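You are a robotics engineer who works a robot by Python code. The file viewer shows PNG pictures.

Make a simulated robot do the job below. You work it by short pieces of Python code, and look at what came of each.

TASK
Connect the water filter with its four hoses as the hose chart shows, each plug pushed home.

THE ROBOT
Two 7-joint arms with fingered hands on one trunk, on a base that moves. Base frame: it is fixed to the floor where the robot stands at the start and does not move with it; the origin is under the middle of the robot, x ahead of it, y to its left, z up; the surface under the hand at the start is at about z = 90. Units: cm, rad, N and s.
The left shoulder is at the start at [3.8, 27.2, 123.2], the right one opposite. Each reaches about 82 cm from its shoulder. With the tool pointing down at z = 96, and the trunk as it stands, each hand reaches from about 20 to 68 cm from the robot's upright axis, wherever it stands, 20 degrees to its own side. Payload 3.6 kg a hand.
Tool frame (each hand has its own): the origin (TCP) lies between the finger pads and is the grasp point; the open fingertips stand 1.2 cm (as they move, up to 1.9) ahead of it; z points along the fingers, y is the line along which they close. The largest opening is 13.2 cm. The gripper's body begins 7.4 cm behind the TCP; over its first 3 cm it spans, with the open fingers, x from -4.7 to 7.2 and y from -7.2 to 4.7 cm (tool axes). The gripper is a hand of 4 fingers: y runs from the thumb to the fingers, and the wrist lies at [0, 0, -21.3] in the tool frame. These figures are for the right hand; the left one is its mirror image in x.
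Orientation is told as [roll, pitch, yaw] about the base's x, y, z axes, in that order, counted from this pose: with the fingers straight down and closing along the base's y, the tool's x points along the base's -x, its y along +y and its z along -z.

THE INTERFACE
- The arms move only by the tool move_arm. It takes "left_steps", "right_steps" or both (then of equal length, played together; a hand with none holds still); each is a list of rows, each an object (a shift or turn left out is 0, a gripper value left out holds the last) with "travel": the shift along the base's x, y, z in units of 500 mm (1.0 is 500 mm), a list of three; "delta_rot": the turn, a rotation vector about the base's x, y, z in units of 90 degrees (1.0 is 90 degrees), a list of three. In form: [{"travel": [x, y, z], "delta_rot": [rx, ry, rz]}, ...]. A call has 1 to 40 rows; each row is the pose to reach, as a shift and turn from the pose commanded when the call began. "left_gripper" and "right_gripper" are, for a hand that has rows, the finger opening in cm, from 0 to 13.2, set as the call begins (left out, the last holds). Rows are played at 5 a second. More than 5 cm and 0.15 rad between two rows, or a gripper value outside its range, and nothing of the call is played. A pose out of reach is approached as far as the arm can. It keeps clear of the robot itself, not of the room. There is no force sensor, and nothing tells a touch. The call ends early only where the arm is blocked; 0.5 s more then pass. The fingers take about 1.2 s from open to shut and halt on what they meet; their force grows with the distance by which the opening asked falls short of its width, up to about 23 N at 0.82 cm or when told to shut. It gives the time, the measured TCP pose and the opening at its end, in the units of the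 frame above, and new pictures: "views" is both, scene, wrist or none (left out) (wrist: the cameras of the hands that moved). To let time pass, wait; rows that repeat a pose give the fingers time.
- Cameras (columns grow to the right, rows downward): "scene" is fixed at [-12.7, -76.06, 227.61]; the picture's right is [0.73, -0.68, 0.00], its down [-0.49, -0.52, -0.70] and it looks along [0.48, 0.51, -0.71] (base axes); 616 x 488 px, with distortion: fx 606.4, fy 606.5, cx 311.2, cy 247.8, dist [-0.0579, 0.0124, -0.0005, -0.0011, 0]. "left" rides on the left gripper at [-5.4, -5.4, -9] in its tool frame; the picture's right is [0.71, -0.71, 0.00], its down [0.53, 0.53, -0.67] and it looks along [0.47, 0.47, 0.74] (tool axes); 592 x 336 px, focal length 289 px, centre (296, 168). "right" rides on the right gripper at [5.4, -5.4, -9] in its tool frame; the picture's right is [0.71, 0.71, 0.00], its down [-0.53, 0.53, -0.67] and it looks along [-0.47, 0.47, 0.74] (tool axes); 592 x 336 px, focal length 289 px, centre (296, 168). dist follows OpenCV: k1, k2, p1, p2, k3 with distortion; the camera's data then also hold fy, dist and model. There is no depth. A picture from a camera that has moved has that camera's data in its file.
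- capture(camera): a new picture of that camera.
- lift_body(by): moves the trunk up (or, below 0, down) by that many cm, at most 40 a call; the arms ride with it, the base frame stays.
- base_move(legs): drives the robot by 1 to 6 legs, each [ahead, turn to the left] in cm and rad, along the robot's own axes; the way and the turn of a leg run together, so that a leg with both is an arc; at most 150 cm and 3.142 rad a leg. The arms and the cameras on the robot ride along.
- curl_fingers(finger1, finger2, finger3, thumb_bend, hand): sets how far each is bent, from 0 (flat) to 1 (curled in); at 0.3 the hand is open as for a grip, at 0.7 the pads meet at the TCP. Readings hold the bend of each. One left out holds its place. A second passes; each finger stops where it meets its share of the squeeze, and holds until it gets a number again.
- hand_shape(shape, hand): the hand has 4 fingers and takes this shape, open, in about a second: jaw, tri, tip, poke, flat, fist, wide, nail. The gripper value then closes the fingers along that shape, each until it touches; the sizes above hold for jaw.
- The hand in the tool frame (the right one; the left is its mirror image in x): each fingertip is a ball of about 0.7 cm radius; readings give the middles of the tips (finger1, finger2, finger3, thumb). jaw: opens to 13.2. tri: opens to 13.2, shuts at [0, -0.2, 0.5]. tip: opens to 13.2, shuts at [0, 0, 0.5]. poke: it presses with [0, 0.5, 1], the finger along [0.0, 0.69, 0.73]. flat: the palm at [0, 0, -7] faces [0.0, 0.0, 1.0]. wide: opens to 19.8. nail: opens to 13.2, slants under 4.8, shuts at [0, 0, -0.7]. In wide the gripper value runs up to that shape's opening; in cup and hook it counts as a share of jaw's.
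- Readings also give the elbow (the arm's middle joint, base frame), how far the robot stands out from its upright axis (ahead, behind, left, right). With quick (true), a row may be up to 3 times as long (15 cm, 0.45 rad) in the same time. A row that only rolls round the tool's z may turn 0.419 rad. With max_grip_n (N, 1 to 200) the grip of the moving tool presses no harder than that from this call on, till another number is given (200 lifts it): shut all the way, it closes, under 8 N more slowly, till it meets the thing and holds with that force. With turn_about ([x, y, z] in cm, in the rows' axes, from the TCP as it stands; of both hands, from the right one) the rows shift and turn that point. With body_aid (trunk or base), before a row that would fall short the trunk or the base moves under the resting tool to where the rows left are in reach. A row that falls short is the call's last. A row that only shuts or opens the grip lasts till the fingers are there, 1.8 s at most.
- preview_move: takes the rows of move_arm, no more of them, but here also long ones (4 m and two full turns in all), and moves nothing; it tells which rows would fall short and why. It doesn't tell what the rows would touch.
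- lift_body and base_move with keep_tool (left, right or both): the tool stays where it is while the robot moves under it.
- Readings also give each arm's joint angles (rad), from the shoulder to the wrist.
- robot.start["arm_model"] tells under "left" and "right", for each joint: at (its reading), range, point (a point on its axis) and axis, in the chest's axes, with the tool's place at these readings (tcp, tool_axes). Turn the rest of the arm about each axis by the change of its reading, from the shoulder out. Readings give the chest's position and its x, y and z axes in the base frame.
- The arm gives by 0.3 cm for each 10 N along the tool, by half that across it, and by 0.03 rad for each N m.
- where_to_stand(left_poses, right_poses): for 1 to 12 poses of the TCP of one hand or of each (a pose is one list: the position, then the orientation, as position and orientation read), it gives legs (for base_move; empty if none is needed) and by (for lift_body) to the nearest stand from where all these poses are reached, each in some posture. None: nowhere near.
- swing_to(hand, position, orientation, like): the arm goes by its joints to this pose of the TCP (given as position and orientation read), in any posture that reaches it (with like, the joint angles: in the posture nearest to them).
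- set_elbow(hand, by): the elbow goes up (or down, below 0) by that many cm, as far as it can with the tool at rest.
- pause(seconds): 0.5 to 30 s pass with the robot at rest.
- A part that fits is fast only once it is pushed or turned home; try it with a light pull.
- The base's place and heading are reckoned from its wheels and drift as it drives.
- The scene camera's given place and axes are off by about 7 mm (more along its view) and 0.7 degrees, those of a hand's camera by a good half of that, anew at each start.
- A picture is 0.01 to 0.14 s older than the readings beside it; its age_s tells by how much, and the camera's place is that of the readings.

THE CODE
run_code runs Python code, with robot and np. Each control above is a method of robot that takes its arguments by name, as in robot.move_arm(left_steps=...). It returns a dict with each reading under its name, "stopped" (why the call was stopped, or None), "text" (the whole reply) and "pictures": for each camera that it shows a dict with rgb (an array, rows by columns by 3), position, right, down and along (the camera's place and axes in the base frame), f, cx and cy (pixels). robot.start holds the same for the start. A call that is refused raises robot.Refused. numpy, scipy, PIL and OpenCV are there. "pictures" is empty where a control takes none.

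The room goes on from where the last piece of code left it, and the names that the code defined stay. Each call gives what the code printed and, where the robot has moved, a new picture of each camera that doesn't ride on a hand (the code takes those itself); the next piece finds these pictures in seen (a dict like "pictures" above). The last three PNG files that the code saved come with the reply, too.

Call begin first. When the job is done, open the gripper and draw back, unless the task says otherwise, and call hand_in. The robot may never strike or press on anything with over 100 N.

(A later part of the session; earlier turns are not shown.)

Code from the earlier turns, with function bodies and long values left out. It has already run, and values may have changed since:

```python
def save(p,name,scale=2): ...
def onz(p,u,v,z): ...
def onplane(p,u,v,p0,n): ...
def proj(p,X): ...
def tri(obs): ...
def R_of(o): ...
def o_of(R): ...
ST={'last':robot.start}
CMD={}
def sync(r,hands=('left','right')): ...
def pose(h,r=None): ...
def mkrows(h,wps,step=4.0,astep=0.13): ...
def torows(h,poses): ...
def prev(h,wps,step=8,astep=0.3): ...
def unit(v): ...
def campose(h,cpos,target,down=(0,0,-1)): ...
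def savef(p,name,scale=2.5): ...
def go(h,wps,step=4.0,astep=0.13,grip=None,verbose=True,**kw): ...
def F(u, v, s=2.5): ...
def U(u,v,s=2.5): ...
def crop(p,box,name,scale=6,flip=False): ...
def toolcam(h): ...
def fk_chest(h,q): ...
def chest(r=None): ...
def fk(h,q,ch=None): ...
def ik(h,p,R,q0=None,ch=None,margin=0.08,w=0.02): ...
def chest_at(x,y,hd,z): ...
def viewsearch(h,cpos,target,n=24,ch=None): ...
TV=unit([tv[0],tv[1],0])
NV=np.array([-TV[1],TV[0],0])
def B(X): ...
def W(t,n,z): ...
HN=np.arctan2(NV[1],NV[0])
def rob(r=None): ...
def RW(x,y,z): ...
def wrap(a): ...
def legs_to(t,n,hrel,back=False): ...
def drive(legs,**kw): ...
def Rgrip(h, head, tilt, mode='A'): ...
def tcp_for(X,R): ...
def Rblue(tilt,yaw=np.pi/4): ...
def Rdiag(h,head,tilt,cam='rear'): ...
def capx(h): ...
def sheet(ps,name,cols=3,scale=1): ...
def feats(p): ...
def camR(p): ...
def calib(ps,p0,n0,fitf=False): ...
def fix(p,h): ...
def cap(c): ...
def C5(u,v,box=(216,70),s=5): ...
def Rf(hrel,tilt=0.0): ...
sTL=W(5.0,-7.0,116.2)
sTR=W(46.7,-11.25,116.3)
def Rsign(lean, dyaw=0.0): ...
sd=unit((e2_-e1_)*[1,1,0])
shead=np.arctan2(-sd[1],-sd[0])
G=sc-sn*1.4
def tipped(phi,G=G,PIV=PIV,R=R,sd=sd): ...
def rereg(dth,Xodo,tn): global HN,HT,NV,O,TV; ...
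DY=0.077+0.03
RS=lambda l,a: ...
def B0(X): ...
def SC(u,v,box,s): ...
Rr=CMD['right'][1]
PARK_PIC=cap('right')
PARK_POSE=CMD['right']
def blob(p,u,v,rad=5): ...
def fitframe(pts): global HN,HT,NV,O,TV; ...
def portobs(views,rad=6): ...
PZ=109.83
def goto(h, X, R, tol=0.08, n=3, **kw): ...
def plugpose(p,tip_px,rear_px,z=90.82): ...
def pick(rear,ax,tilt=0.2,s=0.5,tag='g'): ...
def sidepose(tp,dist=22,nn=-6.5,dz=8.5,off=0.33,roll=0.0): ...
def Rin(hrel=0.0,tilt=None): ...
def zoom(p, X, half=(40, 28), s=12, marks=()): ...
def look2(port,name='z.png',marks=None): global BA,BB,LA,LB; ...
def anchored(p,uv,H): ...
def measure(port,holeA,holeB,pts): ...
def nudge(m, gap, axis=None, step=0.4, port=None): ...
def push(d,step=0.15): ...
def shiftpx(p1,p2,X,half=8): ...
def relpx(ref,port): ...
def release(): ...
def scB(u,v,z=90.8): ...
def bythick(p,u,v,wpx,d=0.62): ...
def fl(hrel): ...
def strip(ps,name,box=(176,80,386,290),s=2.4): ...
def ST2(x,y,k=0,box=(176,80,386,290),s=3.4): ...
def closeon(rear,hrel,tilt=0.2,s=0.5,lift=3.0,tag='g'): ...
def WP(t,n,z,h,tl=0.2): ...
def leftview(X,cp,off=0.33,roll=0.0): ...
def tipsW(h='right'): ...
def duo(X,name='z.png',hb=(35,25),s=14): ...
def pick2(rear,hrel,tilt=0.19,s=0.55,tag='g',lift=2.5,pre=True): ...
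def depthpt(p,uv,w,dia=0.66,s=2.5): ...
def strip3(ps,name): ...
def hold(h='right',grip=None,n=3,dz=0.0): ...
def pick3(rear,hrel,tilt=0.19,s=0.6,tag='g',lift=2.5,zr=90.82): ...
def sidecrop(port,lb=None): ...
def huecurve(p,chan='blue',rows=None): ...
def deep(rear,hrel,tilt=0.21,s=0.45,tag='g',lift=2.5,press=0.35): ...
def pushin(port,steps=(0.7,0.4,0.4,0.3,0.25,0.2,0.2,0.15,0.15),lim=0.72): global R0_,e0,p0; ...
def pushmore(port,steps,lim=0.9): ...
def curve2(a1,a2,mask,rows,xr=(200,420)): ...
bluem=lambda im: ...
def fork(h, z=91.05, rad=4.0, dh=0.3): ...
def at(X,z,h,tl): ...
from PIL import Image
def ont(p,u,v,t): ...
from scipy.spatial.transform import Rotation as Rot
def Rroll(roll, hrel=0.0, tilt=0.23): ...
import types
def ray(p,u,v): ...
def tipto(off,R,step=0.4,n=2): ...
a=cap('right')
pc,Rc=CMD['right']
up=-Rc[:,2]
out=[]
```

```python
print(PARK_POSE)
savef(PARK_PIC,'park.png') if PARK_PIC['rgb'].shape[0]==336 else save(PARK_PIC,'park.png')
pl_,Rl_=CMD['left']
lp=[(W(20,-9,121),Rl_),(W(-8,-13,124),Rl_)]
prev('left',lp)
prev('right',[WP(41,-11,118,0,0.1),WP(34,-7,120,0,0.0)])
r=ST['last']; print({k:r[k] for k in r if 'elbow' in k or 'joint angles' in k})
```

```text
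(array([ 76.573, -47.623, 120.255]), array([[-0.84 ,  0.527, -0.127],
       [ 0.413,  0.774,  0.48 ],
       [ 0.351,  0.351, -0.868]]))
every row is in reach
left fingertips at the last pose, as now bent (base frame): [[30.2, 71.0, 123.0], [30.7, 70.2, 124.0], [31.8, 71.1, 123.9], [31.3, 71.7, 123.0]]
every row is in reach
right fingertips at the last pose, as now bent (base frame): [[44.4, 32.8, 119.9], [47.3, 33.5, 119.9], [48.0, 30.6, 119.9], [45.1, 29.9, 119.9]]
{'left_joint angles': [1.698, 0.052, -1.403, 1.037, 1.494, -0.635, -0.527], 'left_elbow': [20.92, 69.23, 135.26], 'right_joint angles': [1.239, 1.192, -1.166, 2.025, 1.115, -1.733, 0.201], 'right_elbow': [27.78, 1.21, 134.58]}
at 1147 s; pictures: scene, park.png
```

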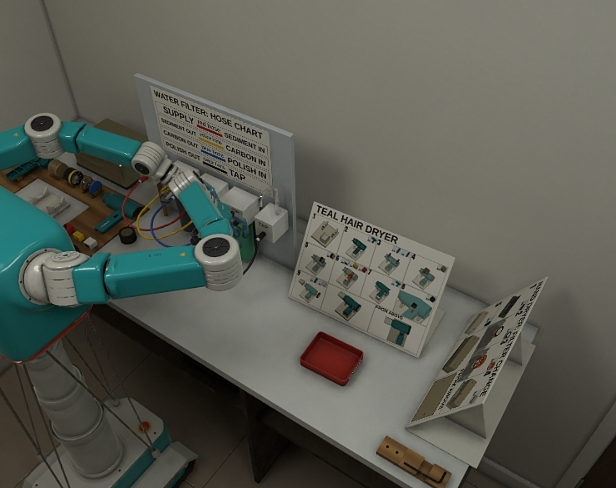

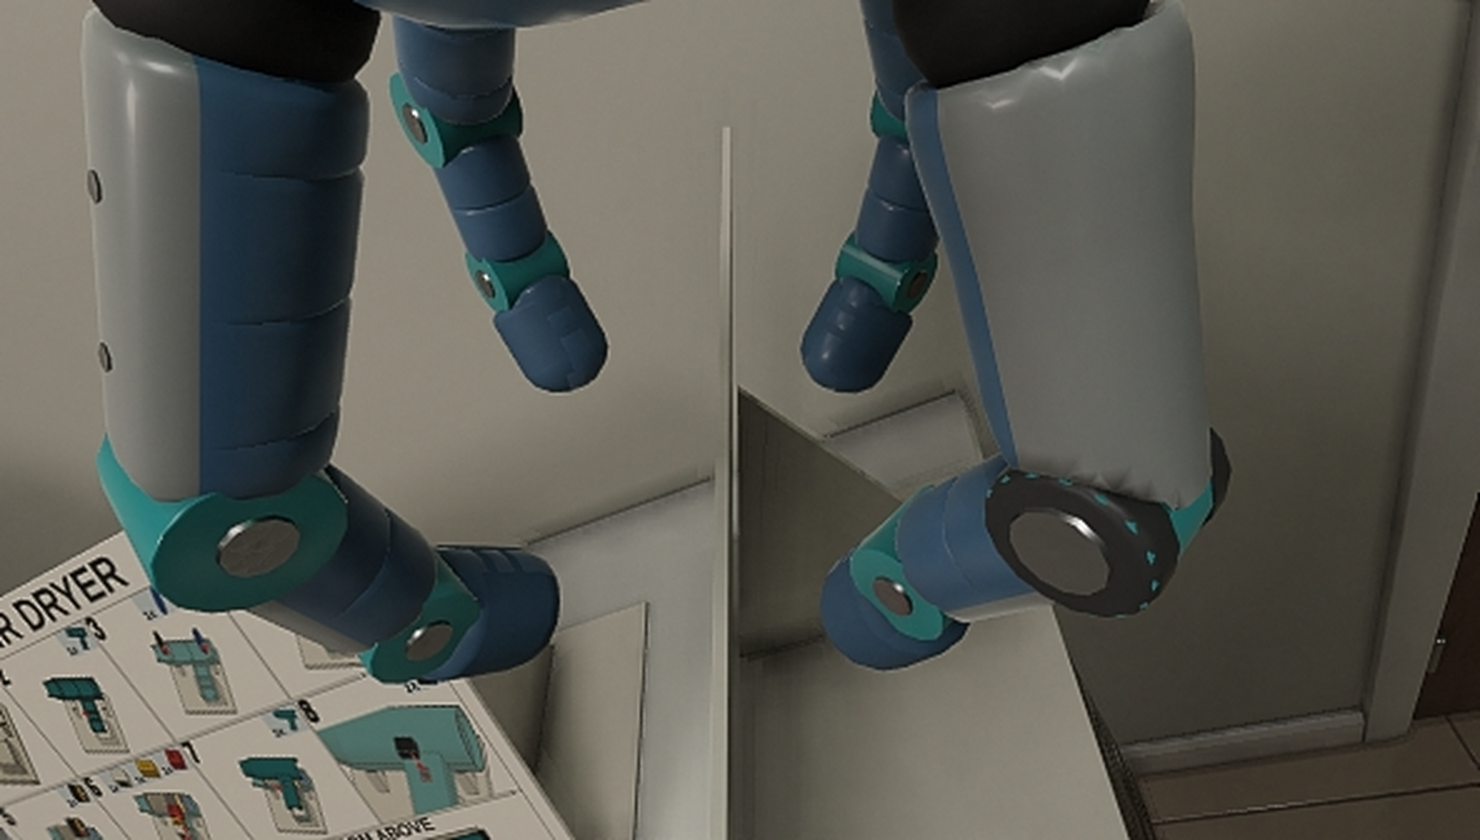

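```python
go('left',lp,step=3)
go('right',[WP(41,-11,117,0,0.15),WP(35,-7.5,119,0,0.0)],step=2,grip=9)
c1=cap('right'); savef(c1,'r.png')
go('right',[WP(22,-7.5,119,0,0.0)],step=2)
c2=cap('right'); savef(c2,'r2.png')
```

```text
left at [ 30.71  71.32 123.88] err [ 0.43   0.151 -0.12 ] [0.002 0.001 0.003] open 0.37 q [ 1.45   1.443 -1.304  2.175  1.913 -0.637 -0.979] t 1150.1
right at [ 46.01  30.67 119.28] err [ 0.316  0.018 -0.22 ] [-0.005  0.004  0.004] open 8.92 q [ 1.365  1.026 -1.04   1.63   1.632 -1.742  0.094] t 1152.2
right at [ 42.81  43.41 119.37] err [ 0.159  0.12  -0.13 ] [-0.005  0.002  0.003] open 8.92 q [ 1.471  0.709 -1.073  1.534  1.595 -1.758  0.323] t 1154.0
at 1154 s; pictures: scene, r.png, r2.png
```

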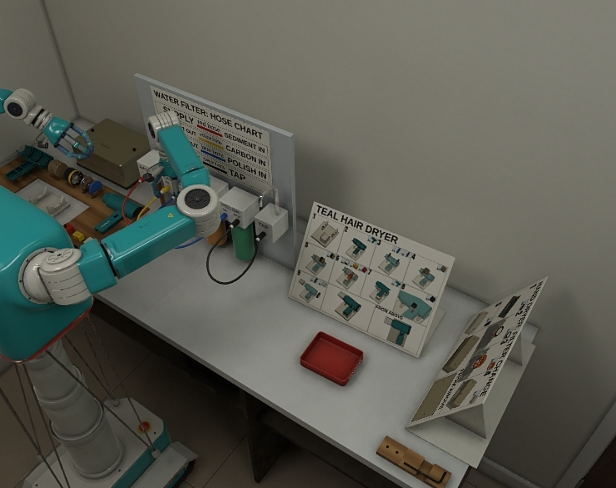

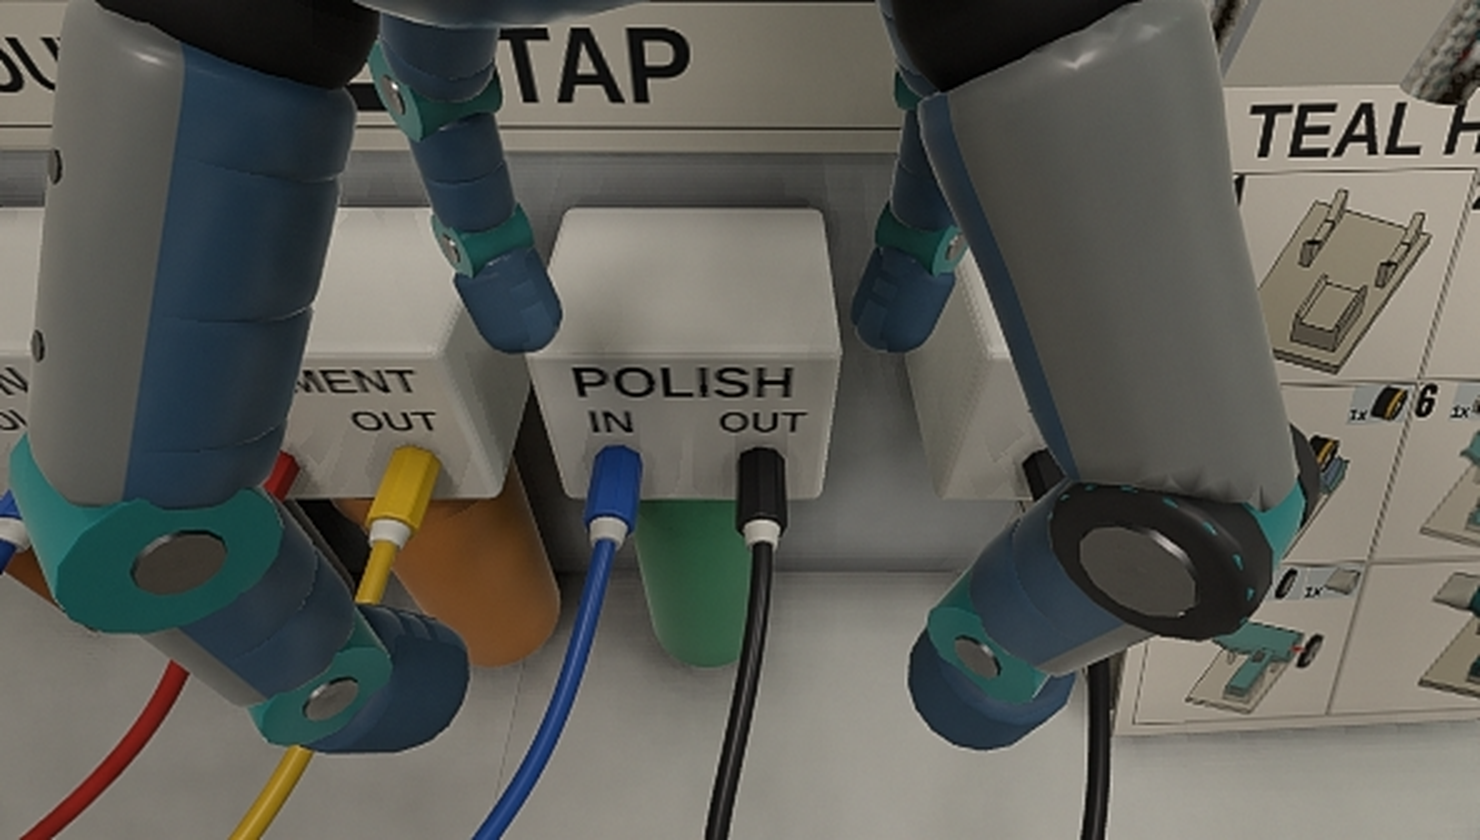

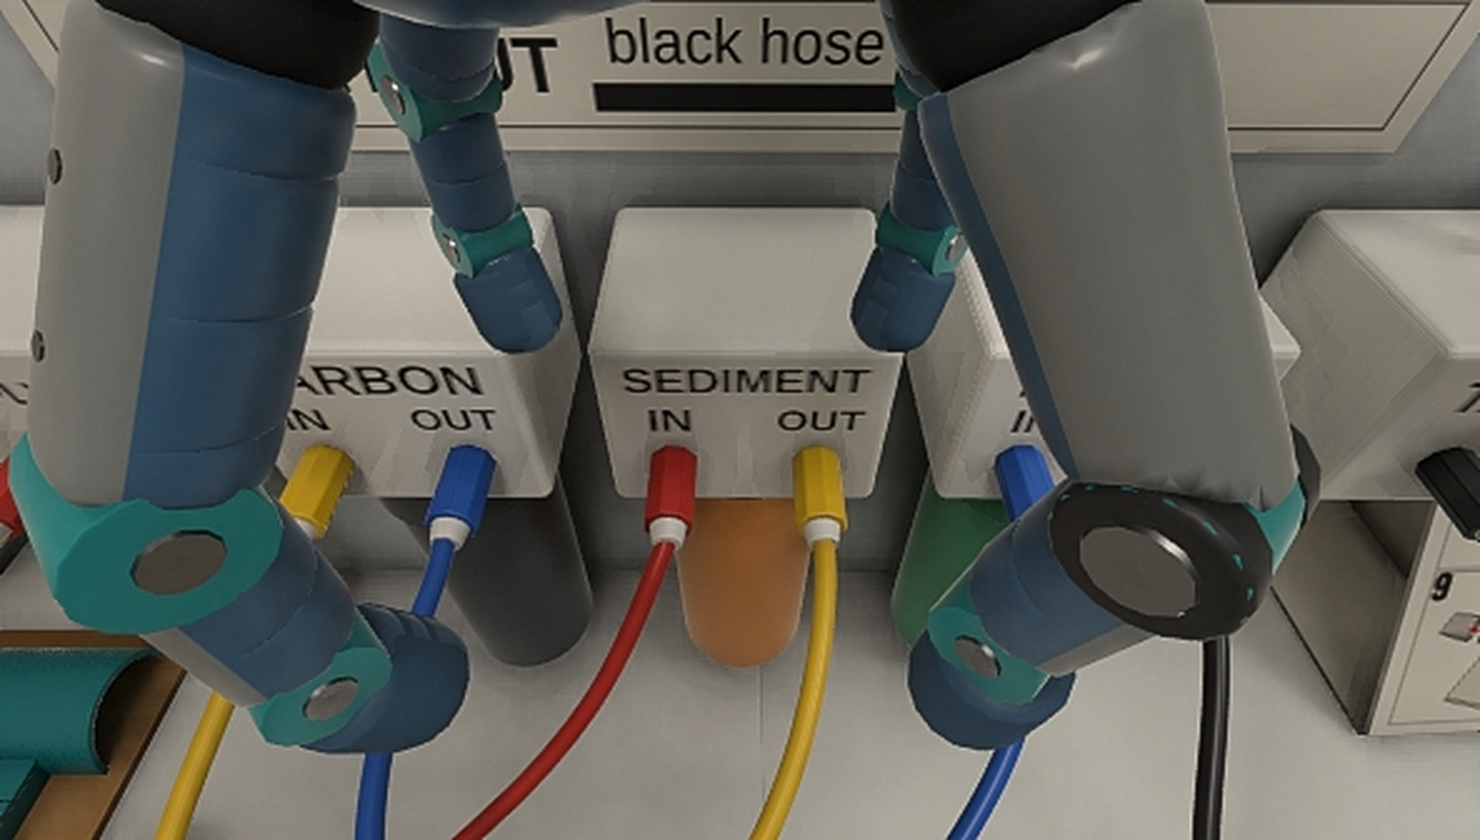

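```python
go('right',[WP(7,-7.5,119,0,0.0)],step=2)
c3=cap('right'); savef(c3,'r.png')
go('right',[WP(22,-10,121,0,0.0),WP(45,-17,122,0,0.1),WP(62,-22,120,0,0.1)],step=3)
l=cap('left'); savef(l,'l.png'); print(B(l['position']))
s=cap('scene'); Image.fromarray(s['rgb']).crop((100,140,310,300)).resize((1470,1120),Image.BICUBIC).save('s.png')
```

```text
right at [ 39.41  57.89 119.31] err [ 0.271  0.016 -0.19 ] [-0.005  0.002  0.003] open 8.92 q [ 1.627  0.286 -1.122  1.147  1.555 -1.73   0.382] t 1156.0
right at [ 38.11   0.76 120.39] err [ 0.241 -0.236 -0.108] [0.001 0.004 0.007] open 8.92 q [ 0.848  1.988 -0.885  1.894  1.908 -1.353 -0.588] t 1160.6
[-19.083 -17.459 124.3  ]
at 1161 s; pictures: scene, r.png, l.png, s.png
```

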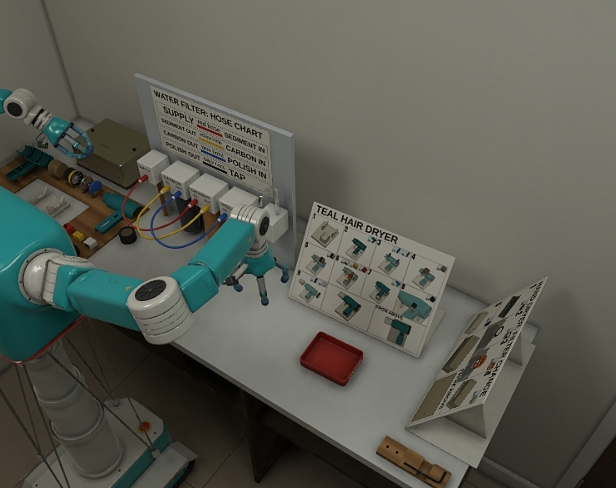

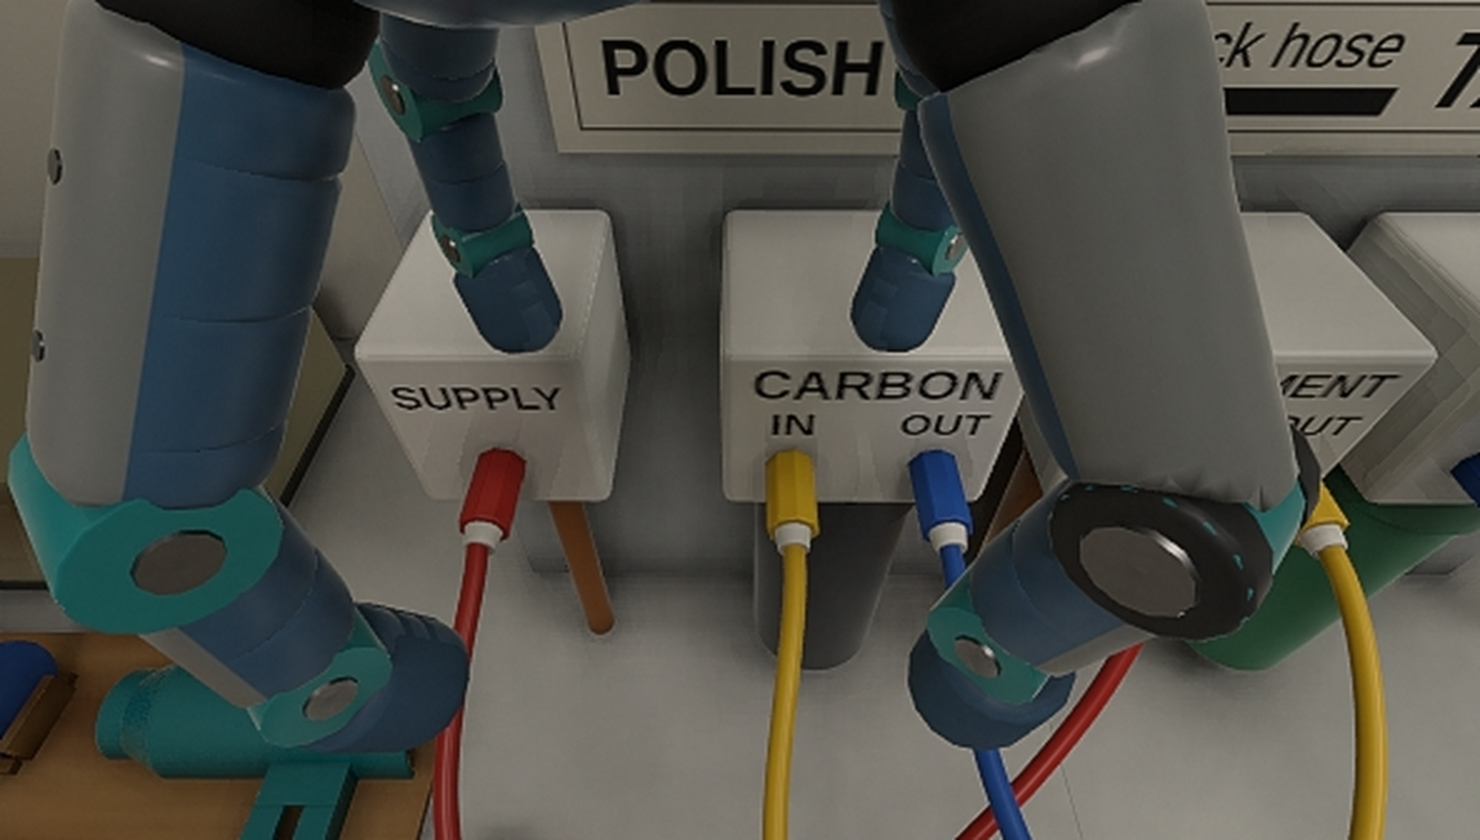

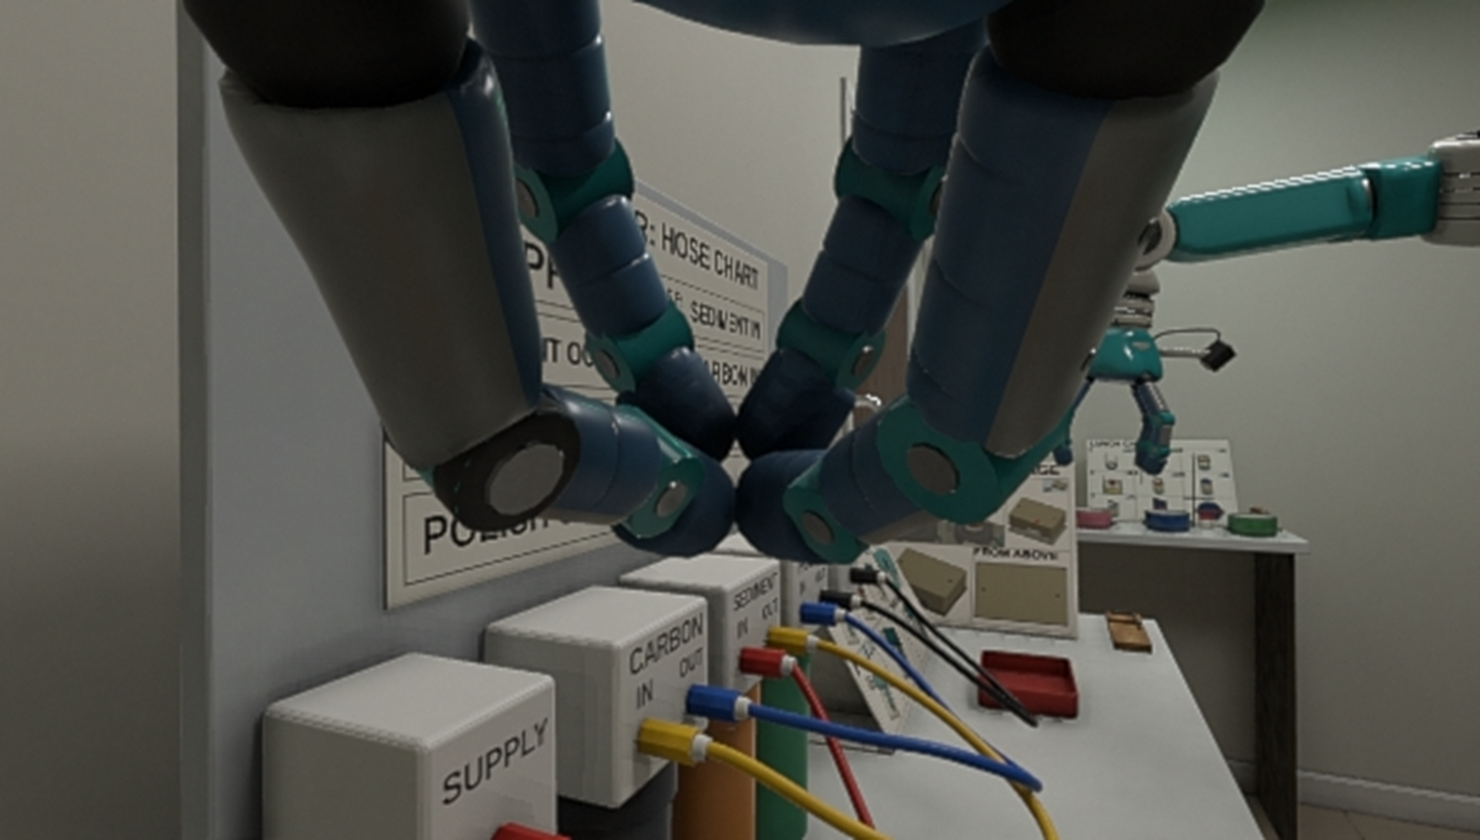

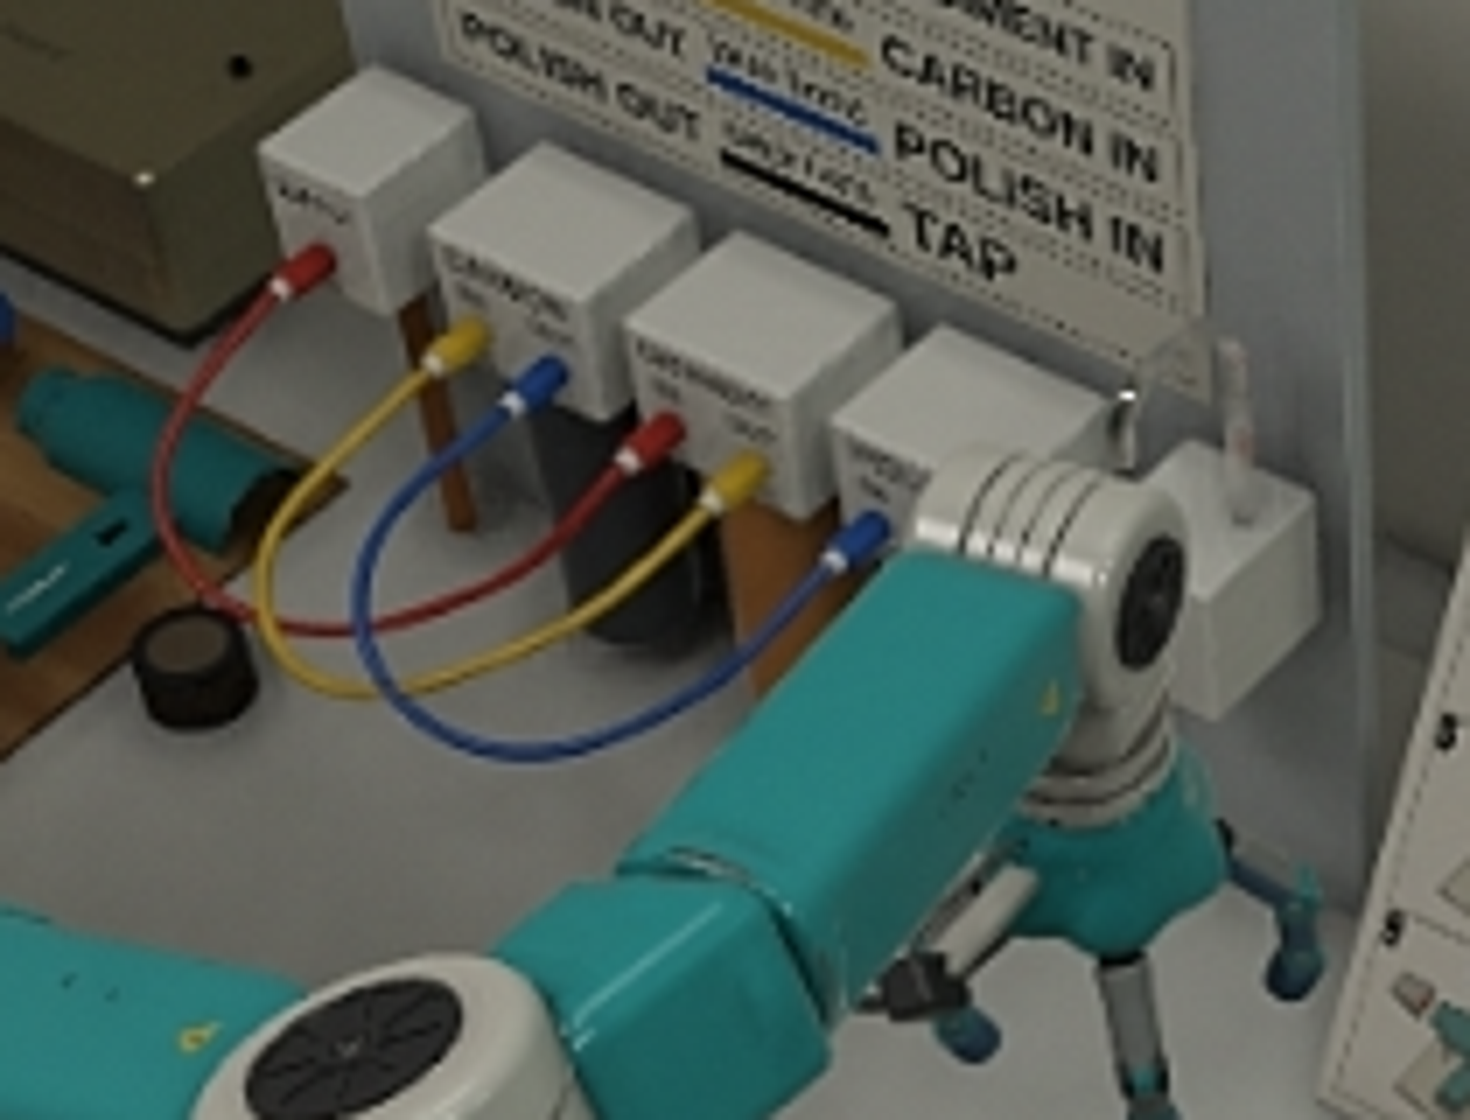

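```python
print('blue',ont(l,*F(1040,783),21).round(1),'black',ont(l,*F(1035,720),41).round(1),'yellow',ont(l,*F(1052,838),19).round(1))
for nm_,(u,v) in dict(blue=(100+440/7,140+735/7),yellow=(100+300/7,140+675/7),red=(100+200/7,140+590/7),black=(218,281)).items():
    print(nm_,[scB(u,v,z).round(1).tolist() for z in (97,100,103,106)])
Image.fromarray(s['rgb']).crop((385,260,565,488)).resize((1080,1368),Image.BICUBIC).save('s.png')
print('black part',scB(100+195/7,140+650/7,93).round(1))
```

```text
blue [ 21.  -16.7 105.6] black [ 41.  -16.  101.1] yellow [ 19.  -17.3 104. ]
blue [[14.4, -11.3, 97.0], [16.9, -13.2, 100.0], [19.5, -15.1, 103.0], [22.0, -17.0, 106.0]]
yellow [[6.6, -12.0, 97.0], [9.3, -13.9, 100.0], [12.0, -15.8, 103.0], [14.7, -17.7, 106.0]]
red [[-1.1, -10.6, 97.0], [1.8, -12.5, 100.0], [4.6, -14.4, 103.0], [7.5, -16.4, 106.0]]
black [[37.8, -13.2, 97.0], [39.8, -15.0, 100.0], [41.8, -16.9, 103.0], [43.8, -18.7, 106.0]]
black part [ -2.2 -11.   93. ]
at 1161 s; pictures: s.png
```

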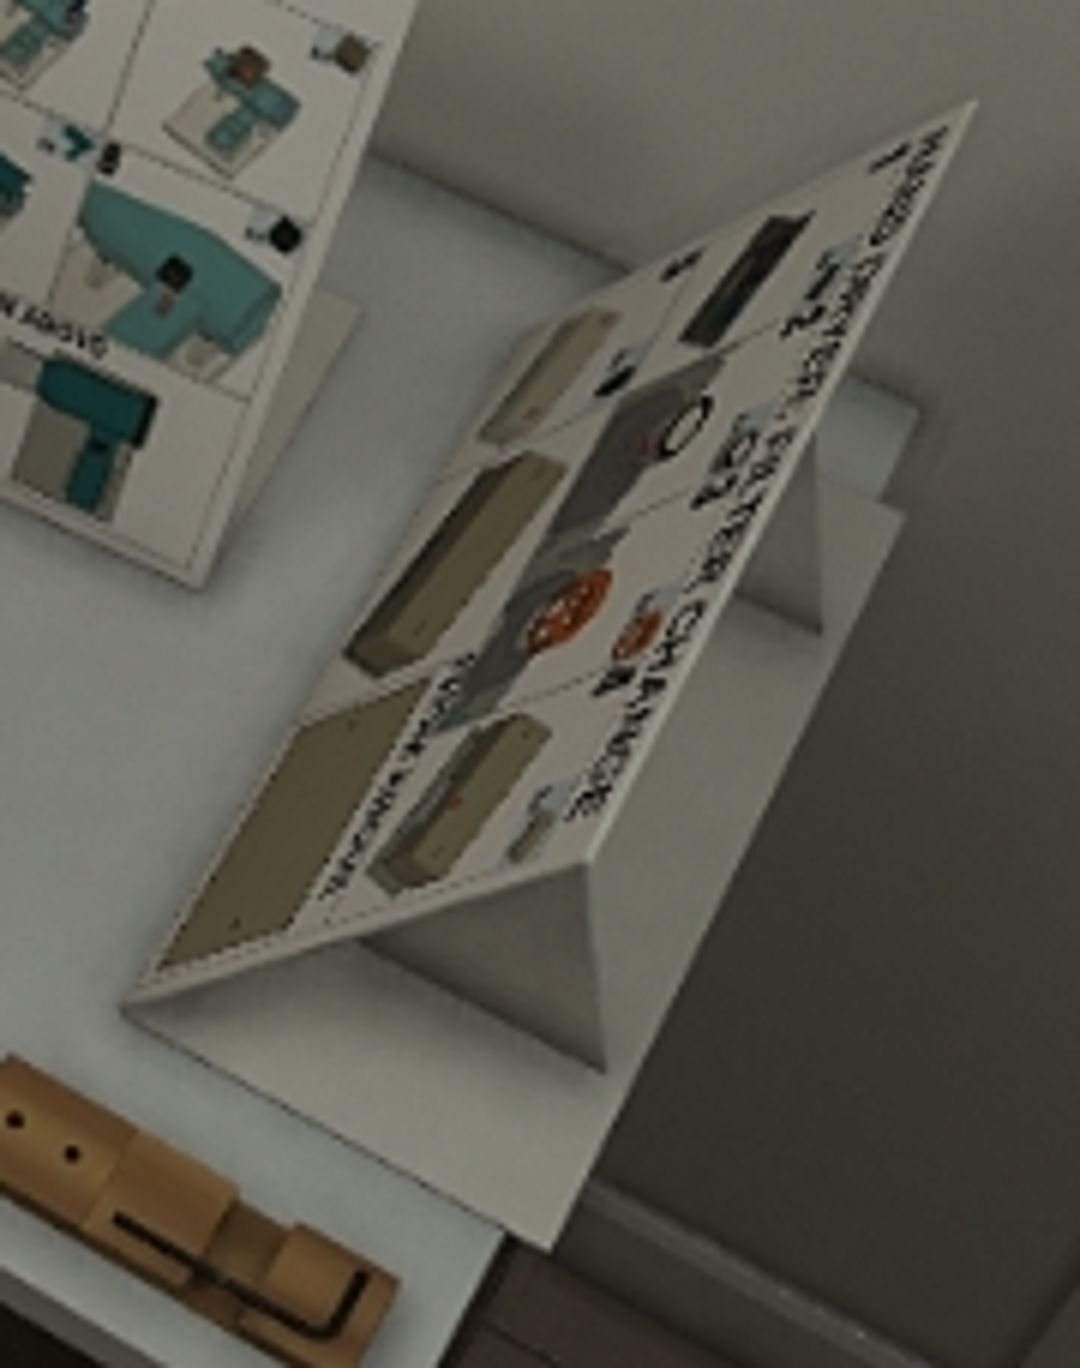

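```python
def sp(u,v): return (385+u/6,260+v/6)
for nm_,uv,z in [('front near',(122,1008),90.3),('front far',(522,330),90.3),('rear near',(548,1250),90.3),('rear far',(903,515),90.3),('top near',(588,862),116.2),('top far',(974,102),116.2),('rib1 foot',(605,1073),90.3),('rib2 foot',(823,636),90.3)]:
    print(nm_,scB(*sp(*uv),z).round(1))
for z in (100,104,108,112): print(z,scB(*sp(585,865),z).round(1),scB(*sp(812,432),z).round(1))
print('orig',B0(sTL).round(1),B0(sTR).round(1), 'G',G, 'sd',sd,shead,DY)
print('Rr',Rr, 'park pose B',B(PARK_POSE[0]))
```

```text
front near [103.2 -20.6  90.3]
front far [102.6  21.6  90.3]
rear near [122.2 -20.7  90.3]
rear far [121.8  21.3  90.3]
top near [118.1 -20.7 116.2]
top far [117.7  21.4 116.2]
rib1 foot [121.1 -12.4  90.3]
rib2 foot [121.   12.9  90.3]
100 [117.1 -10.2 100. ] [117.1  15.2 100. ]
104 [117.4 -12.9 104. ] [117.3  11.8 104. ]
108 [117.6 -15.5 108. ] [117.5   8.4 108. ]
112 [117.8 -18.1 112. ] [117.8   4.9 112. ]
orig [  5.   -7.  116.2] [ 46.7 -11.2 116.3] G [ 41.832  40.023 113.85 ] sd [ 0.151 -0.989  0.   ] 1.722093011228654 0.107
Rr [[-0.84   0.527 -0.127]
 [ 0.413  0.774  0.48 ]
 [ 0.351  0.351 -0.868]] park pose B [118.328   4.196 120.255]
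at 1161 s; pictures: none, as the robot has not moved
```

```python
def RSg(lean,psi):
    e=TV*np.cos(psi)+NV*np.sin(psi)
    return Rot.from_rotvec(-lean*e).as_matrix()@Rin(np.pi/2+psi,0.0)
print(Rot.from_matrix(RSg(0.52,-np.pi/2)@Rr.T).as_rotvec())
go('right',[WP(62,-30,122,-0.9,0.3),WP(60,-40,124,-1.75,0.55)],step=3,grip=13)
a=cap('right'); savef(a,'r.png')
```

```text
[-0.     0.    -0.022]
!! None err [ 3.845 -0.059 -0.806] [0.081 0.045 0.295]
clock: 1163.7
right_position: [23.78, -1.06, 123.62]
right_orientation: [0.319, -0.341, -2.052]
right_opening: 13.1
right_shape: jaw
right_bend: [0.3, 0.31, 0.31, 0.3]
right_fingertips: [[7.12, 0.0, 0.63], [0.06, 7.23, 0.48], [-7.23, -0.07, 0.48], [-0.02, -7.24, 0.62]]
right_joint angles: [0.681, 2.559, -0.773, 2.512, 1.747, -1.22, 1.126]
right_elbow: [-3.05, -2.57, 154.95]
right hand out of reach, approached as far as the arm can: row 13 (row 13: joint 2, 4 at its end (1 is at the shoulder); short by 0.7 cm and 0.052 rad)
right joints allow a turn about the tool's z of: [1.745, -4.014]
trunk travel left (down, up): [-59.7, 7.8]
robot x, y, heading: [-7.55, 45.6, 0.223]
stands out: [46.6, 26.1, 61.1, 59.1]
chest position: [-7.62, 45.65, 132.02]
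chest axes: [[0.9739, 0.2269, -0.0018], [-0.2269, 0.9739, 0.0002], [0.0018, 0.0002, 1.0]]
Traceback (most recent call last):
  File "code254", line 5, in <module>
    go('right',[WP(62,-30,122,-0.9,0.3),WP(60,-40,124,-1.75,0.55)],step=3,grip=13)
    ~~^^^^^^^^^^^^^^^^^^^^^^^^^^^^^^^^^^^^^^^^^^^^^^^^^^^^^^^^^^^^^^^^^^^^^^^^^^^^
  File "code7", line 14, in go
    sync(r,[h]); raise RuntimeError('move fell short')
                 ^^^^^^^^^^^^^^^^^^^^^^^^^^^^^^^^^^^^^
RuntimeError: move fell short
at 1164 s; pictures: scene
```

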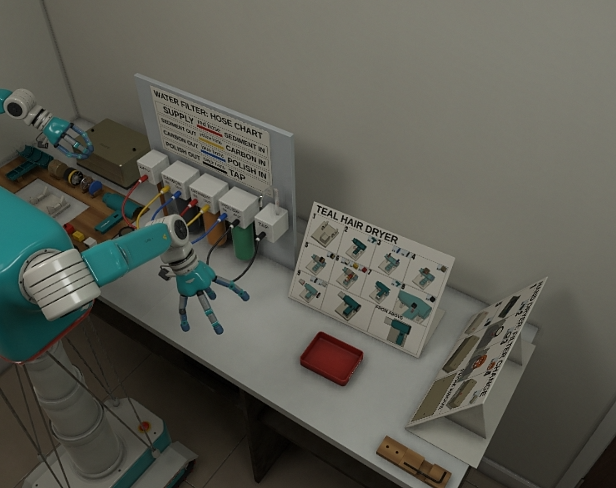

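```python
a=cap('right'); savef(a,'r.png'); print(B(a['position']))
```

```text
[ 50.147 -37.969 128.144]
at 1164 s; pictures: r.png
```

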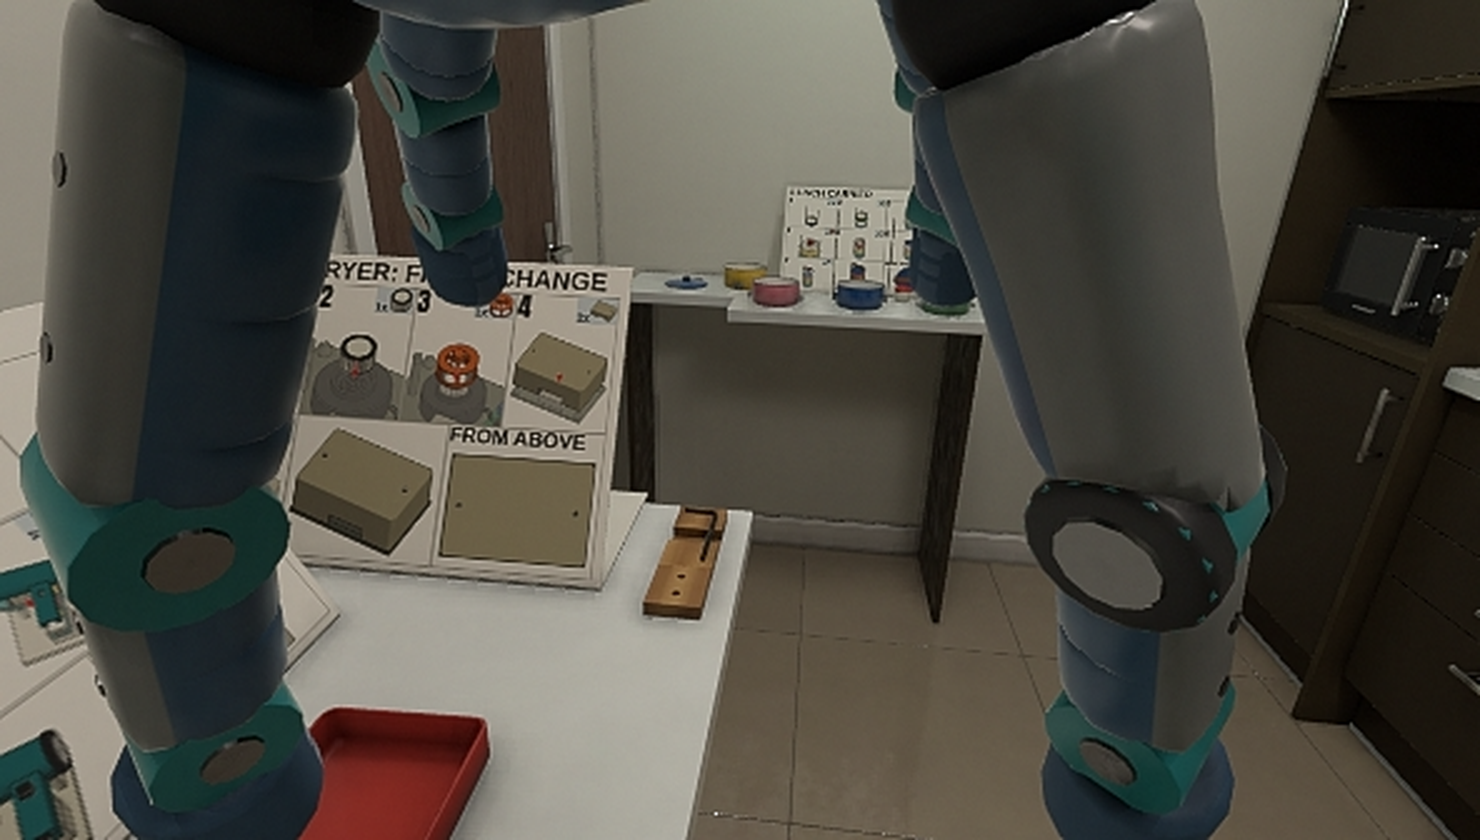

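```python
for nm_,uv,z in [('far leg',(935,622),0),('cab corner',(1295,718),0),('cab2',(1350,722),0),('cab3',(1478,835),0),('far table',(730,315),90),('far table2',(985,328),90)]:
    print(nm_,B(onz(a,*F(*uv),z)).round(0))
# right: back to a forward carry pose
wr=[WP(58,-26,125,-0.8,0.2),WP(45,-18,128,0,0.0)]
prev('right',wr)
print(ST['last']['left_elbow'], B(ST['last']['left_elbow']))
```

```text
far leg [229. -77.   0.]
cab corner [ 204. -160.    0.]
cab2 [ 204. -173.    0.]
cab3 [ 174. -178.    0.]
far table [214. -17.  90.]
far table2 [214. -75.  90.]
every row is in reach
right fingertips at the last pose, as now bent (base frame): [[31.7, 22.3, 128.0], [41.6, 24.7, 128.1], [44.0, 14.8, 128.1], [34.1, 12.4, 128.0]]
[-0.87, 102.46, 140.52] [-45.714 -35.959 140.52 ]
at 1164 s; pictures: scene
```

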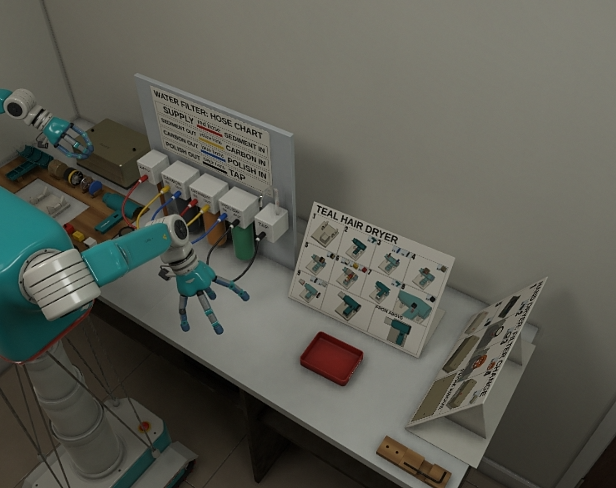

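```python
go('right',wr,step=3,grip=6)
drive([[-11,0]])
lg=legs_to(85,-61,np.pi/2,back=True); print(lg)
drive([lg[0]])
r=ST['last']; print(B(r['right_position']),B(r['right_elbow']),B(r['left_position']),B(r['left_elbow']))
```

```text
right at [ 37.81  18.58 128.57] err [-0.017  0.109  0.07 ] [-0.002  0.002 -0.004] open 6.02 q [ 1.26   1.45  -0.731  1.932  1.883 -1.915  0.063] t 1166.8
stopped None robot B [  7.501 -66.732] hrel -0.006 t 1168.3 [46.4, 25.0, 61.2, 61.8]
[[0, 1.6509270063228119], [-77.71102381975089, 0], [0, -0.07382921133753806]]
stopped None robot B [  7.434 -60.987] hrel 1.667 t 1173.4 [46.9, 25.8, 61.3, 61.7]
[-34.117 -28.25  128.49 ] [-15.895  -7.725 139.49 ] [-34.072 -81.5   123.62 ] [  -6.305 -116.802  140.54 ]
at 1173 s; pictures: scene
```

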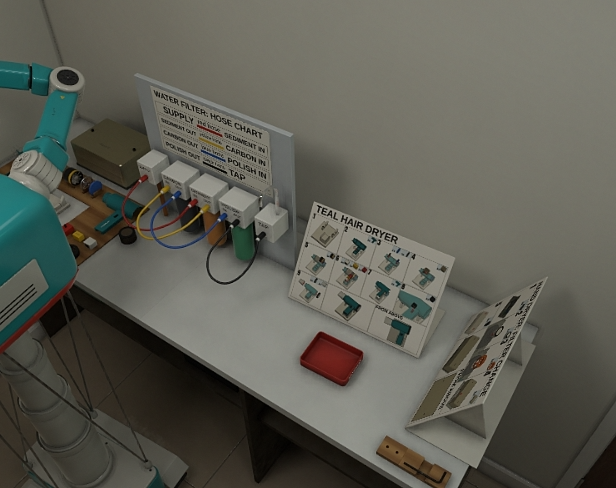

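```python
lg=legs_to(85,-60,np.pi/2,back=True); print(lg)
drive([lg[0]]); 
lg=legs_to(85,-60,np.pi/2,back=True); print(lg)
drive(lg[:2] if abs(lg[0][1])>0.03 else [lg[1]])
r=ST['last']; print(B(r['right_position']),B(r['right_elbow']),B(r['left_position']),B(r['left_elbow']))
a=cap('right'); savef(a,'r.png')
```

```text
[[0, -0.0831804936713385], [-77.57243789849551, 0], [0, -0.012721711343388176]]
stopped None robot B [  7.435 -61.368] hrel 1.581 t 1174.9 [46.7, 25.8, 61.3, 61.7]
[[0, 0.00772776365427319], [-77.57733776099121, 0], [0, -0.017629968669000018]]
stopped None robot B [ 85.032 -61.322] hrel 1.583 t 1179.2 [46.7, 25.5, 61.3, 61.7]
[ 45.996 -25.19  128.37 ] [ 65.517  -6.572 139.57 ] [ 41.616 -78.321 123.73 ] [  65.947 -115.716  140.6  ]
at 1179 s; pictures: scene, r.png
```

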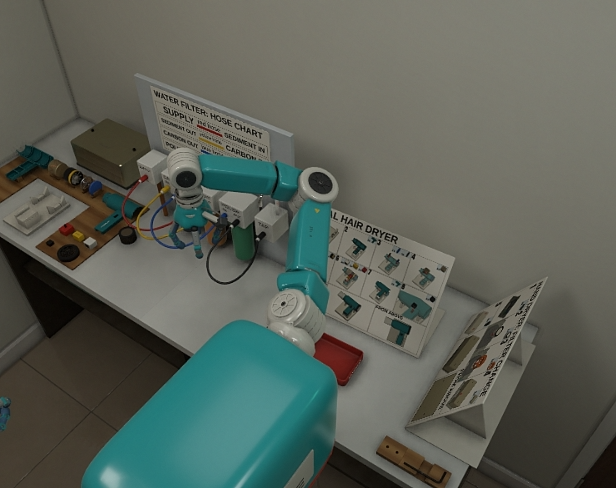

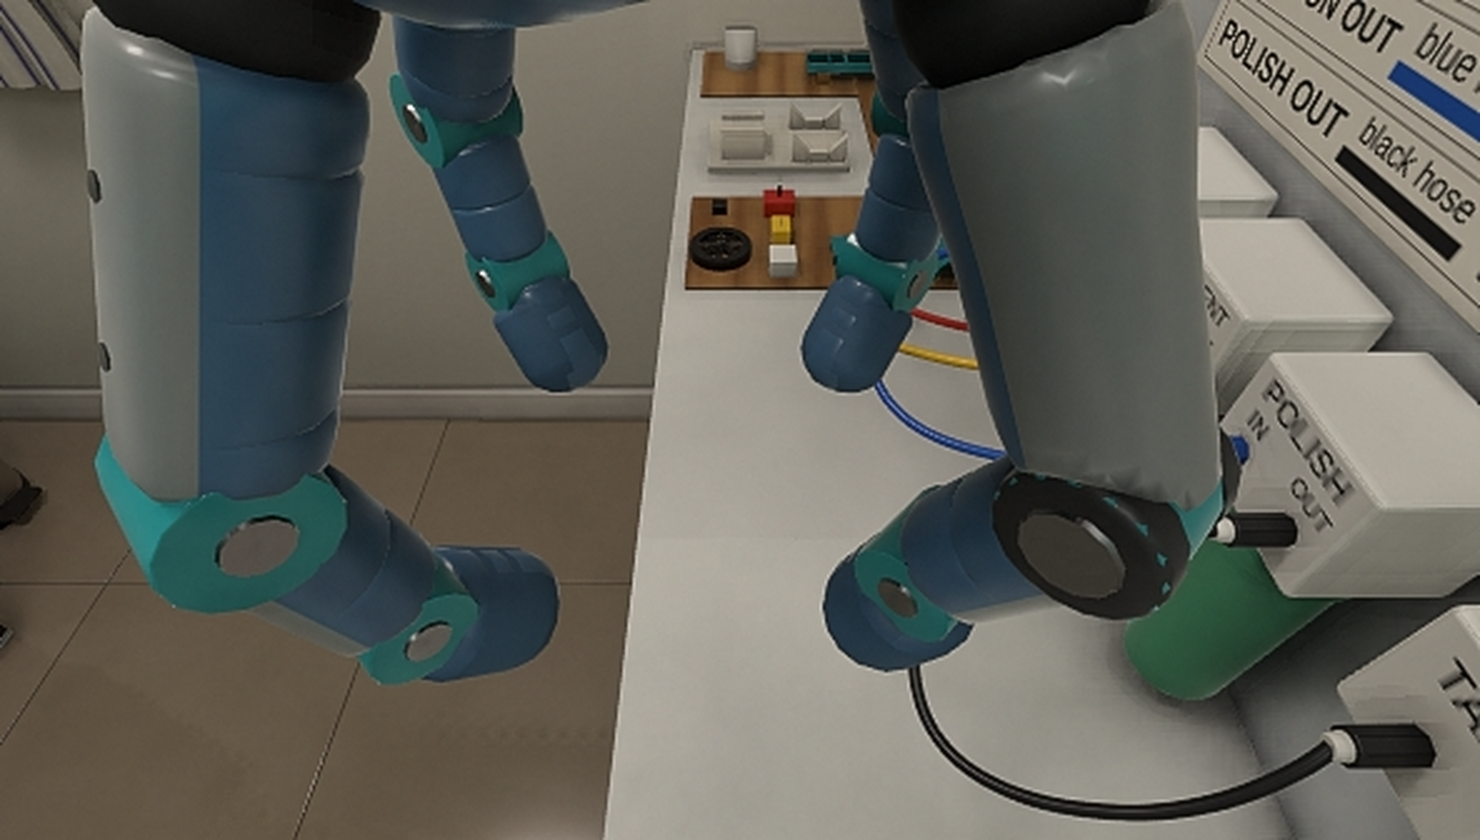

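```python
e1=onz(a,*F(605,835),90.1); e2=onz(a,*F(666,292),90.1); e3=onz(a,*F(688,55),90.1)
print([B(e).round(2) for e in (e1,e2,e3)])
T1=onz(a,*F(1328,742),PZ); T2=onz(a,*F(1217,528),PZ); print(B(T1).round(2),B(T2).round(2))
```

```text
[array([ 43.56, -32.57,  90.1 ]), array([ -6.93, -33.55,  90.1 ]), array([-68.98, -35.52,  90.1 ])]
[ 44.27  -3.41 109.83] [ 35.05  -3.52 109.83]
at 1179 s; pictures: none, as the robot has not moved
```

```python
rereg(0.021,T1,(45.56,-3.2))
print([B(e).round(2) for e in (e1,e2,e3,T1,T2)])
x_,y_,h_=rob(); print(B([x_,y_,0]),wrap(h_-HN))
lg=legs_to(160,-59,np.pi/2,back=True); print(lg)
```

```text
[array([ 44.24, -32.33,  90.1 ]), array([ -6.26, -32.26,  90.1 ]), array([-68.34, -32.92,  90.1 ]), array([ 45.56,  -3.2 , 109.83]), array([ 36.34,  -3.12, 109.83])]
[ 85.097 -61.952   0.   ] 1.5616985318096237
[[0, 0.04848772015802272], [-74.96072050436366, 0], [0, -0.03938992517274942]]
at 1179 s; pictures: none, as the robot has not moved
```

```python
drive([lg[0]])
drive([[-75,0]])
r=ST['last']; print(B(r['right_position']),B(r['right_elbow']),r['chest position'])
a=cap('right'); savef(a,'r.png')
```

```text
stopped None robot B [ 85.506 -61.304] hrel 1.61 t 1180.3 [46.7, 26.0, 61.3, 61.7]
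stopped None robot B [159.153 -58.7  ] hrel 1.605 t 1184.4 [46.7, 26.1, 61.3, 61.8]
[119.598 -23.971 128.39 ] [138.943  -4.762 139.71 ] [26.75, -101.22, 132.1]
at 1184 s; pictures: scene, r.png
```

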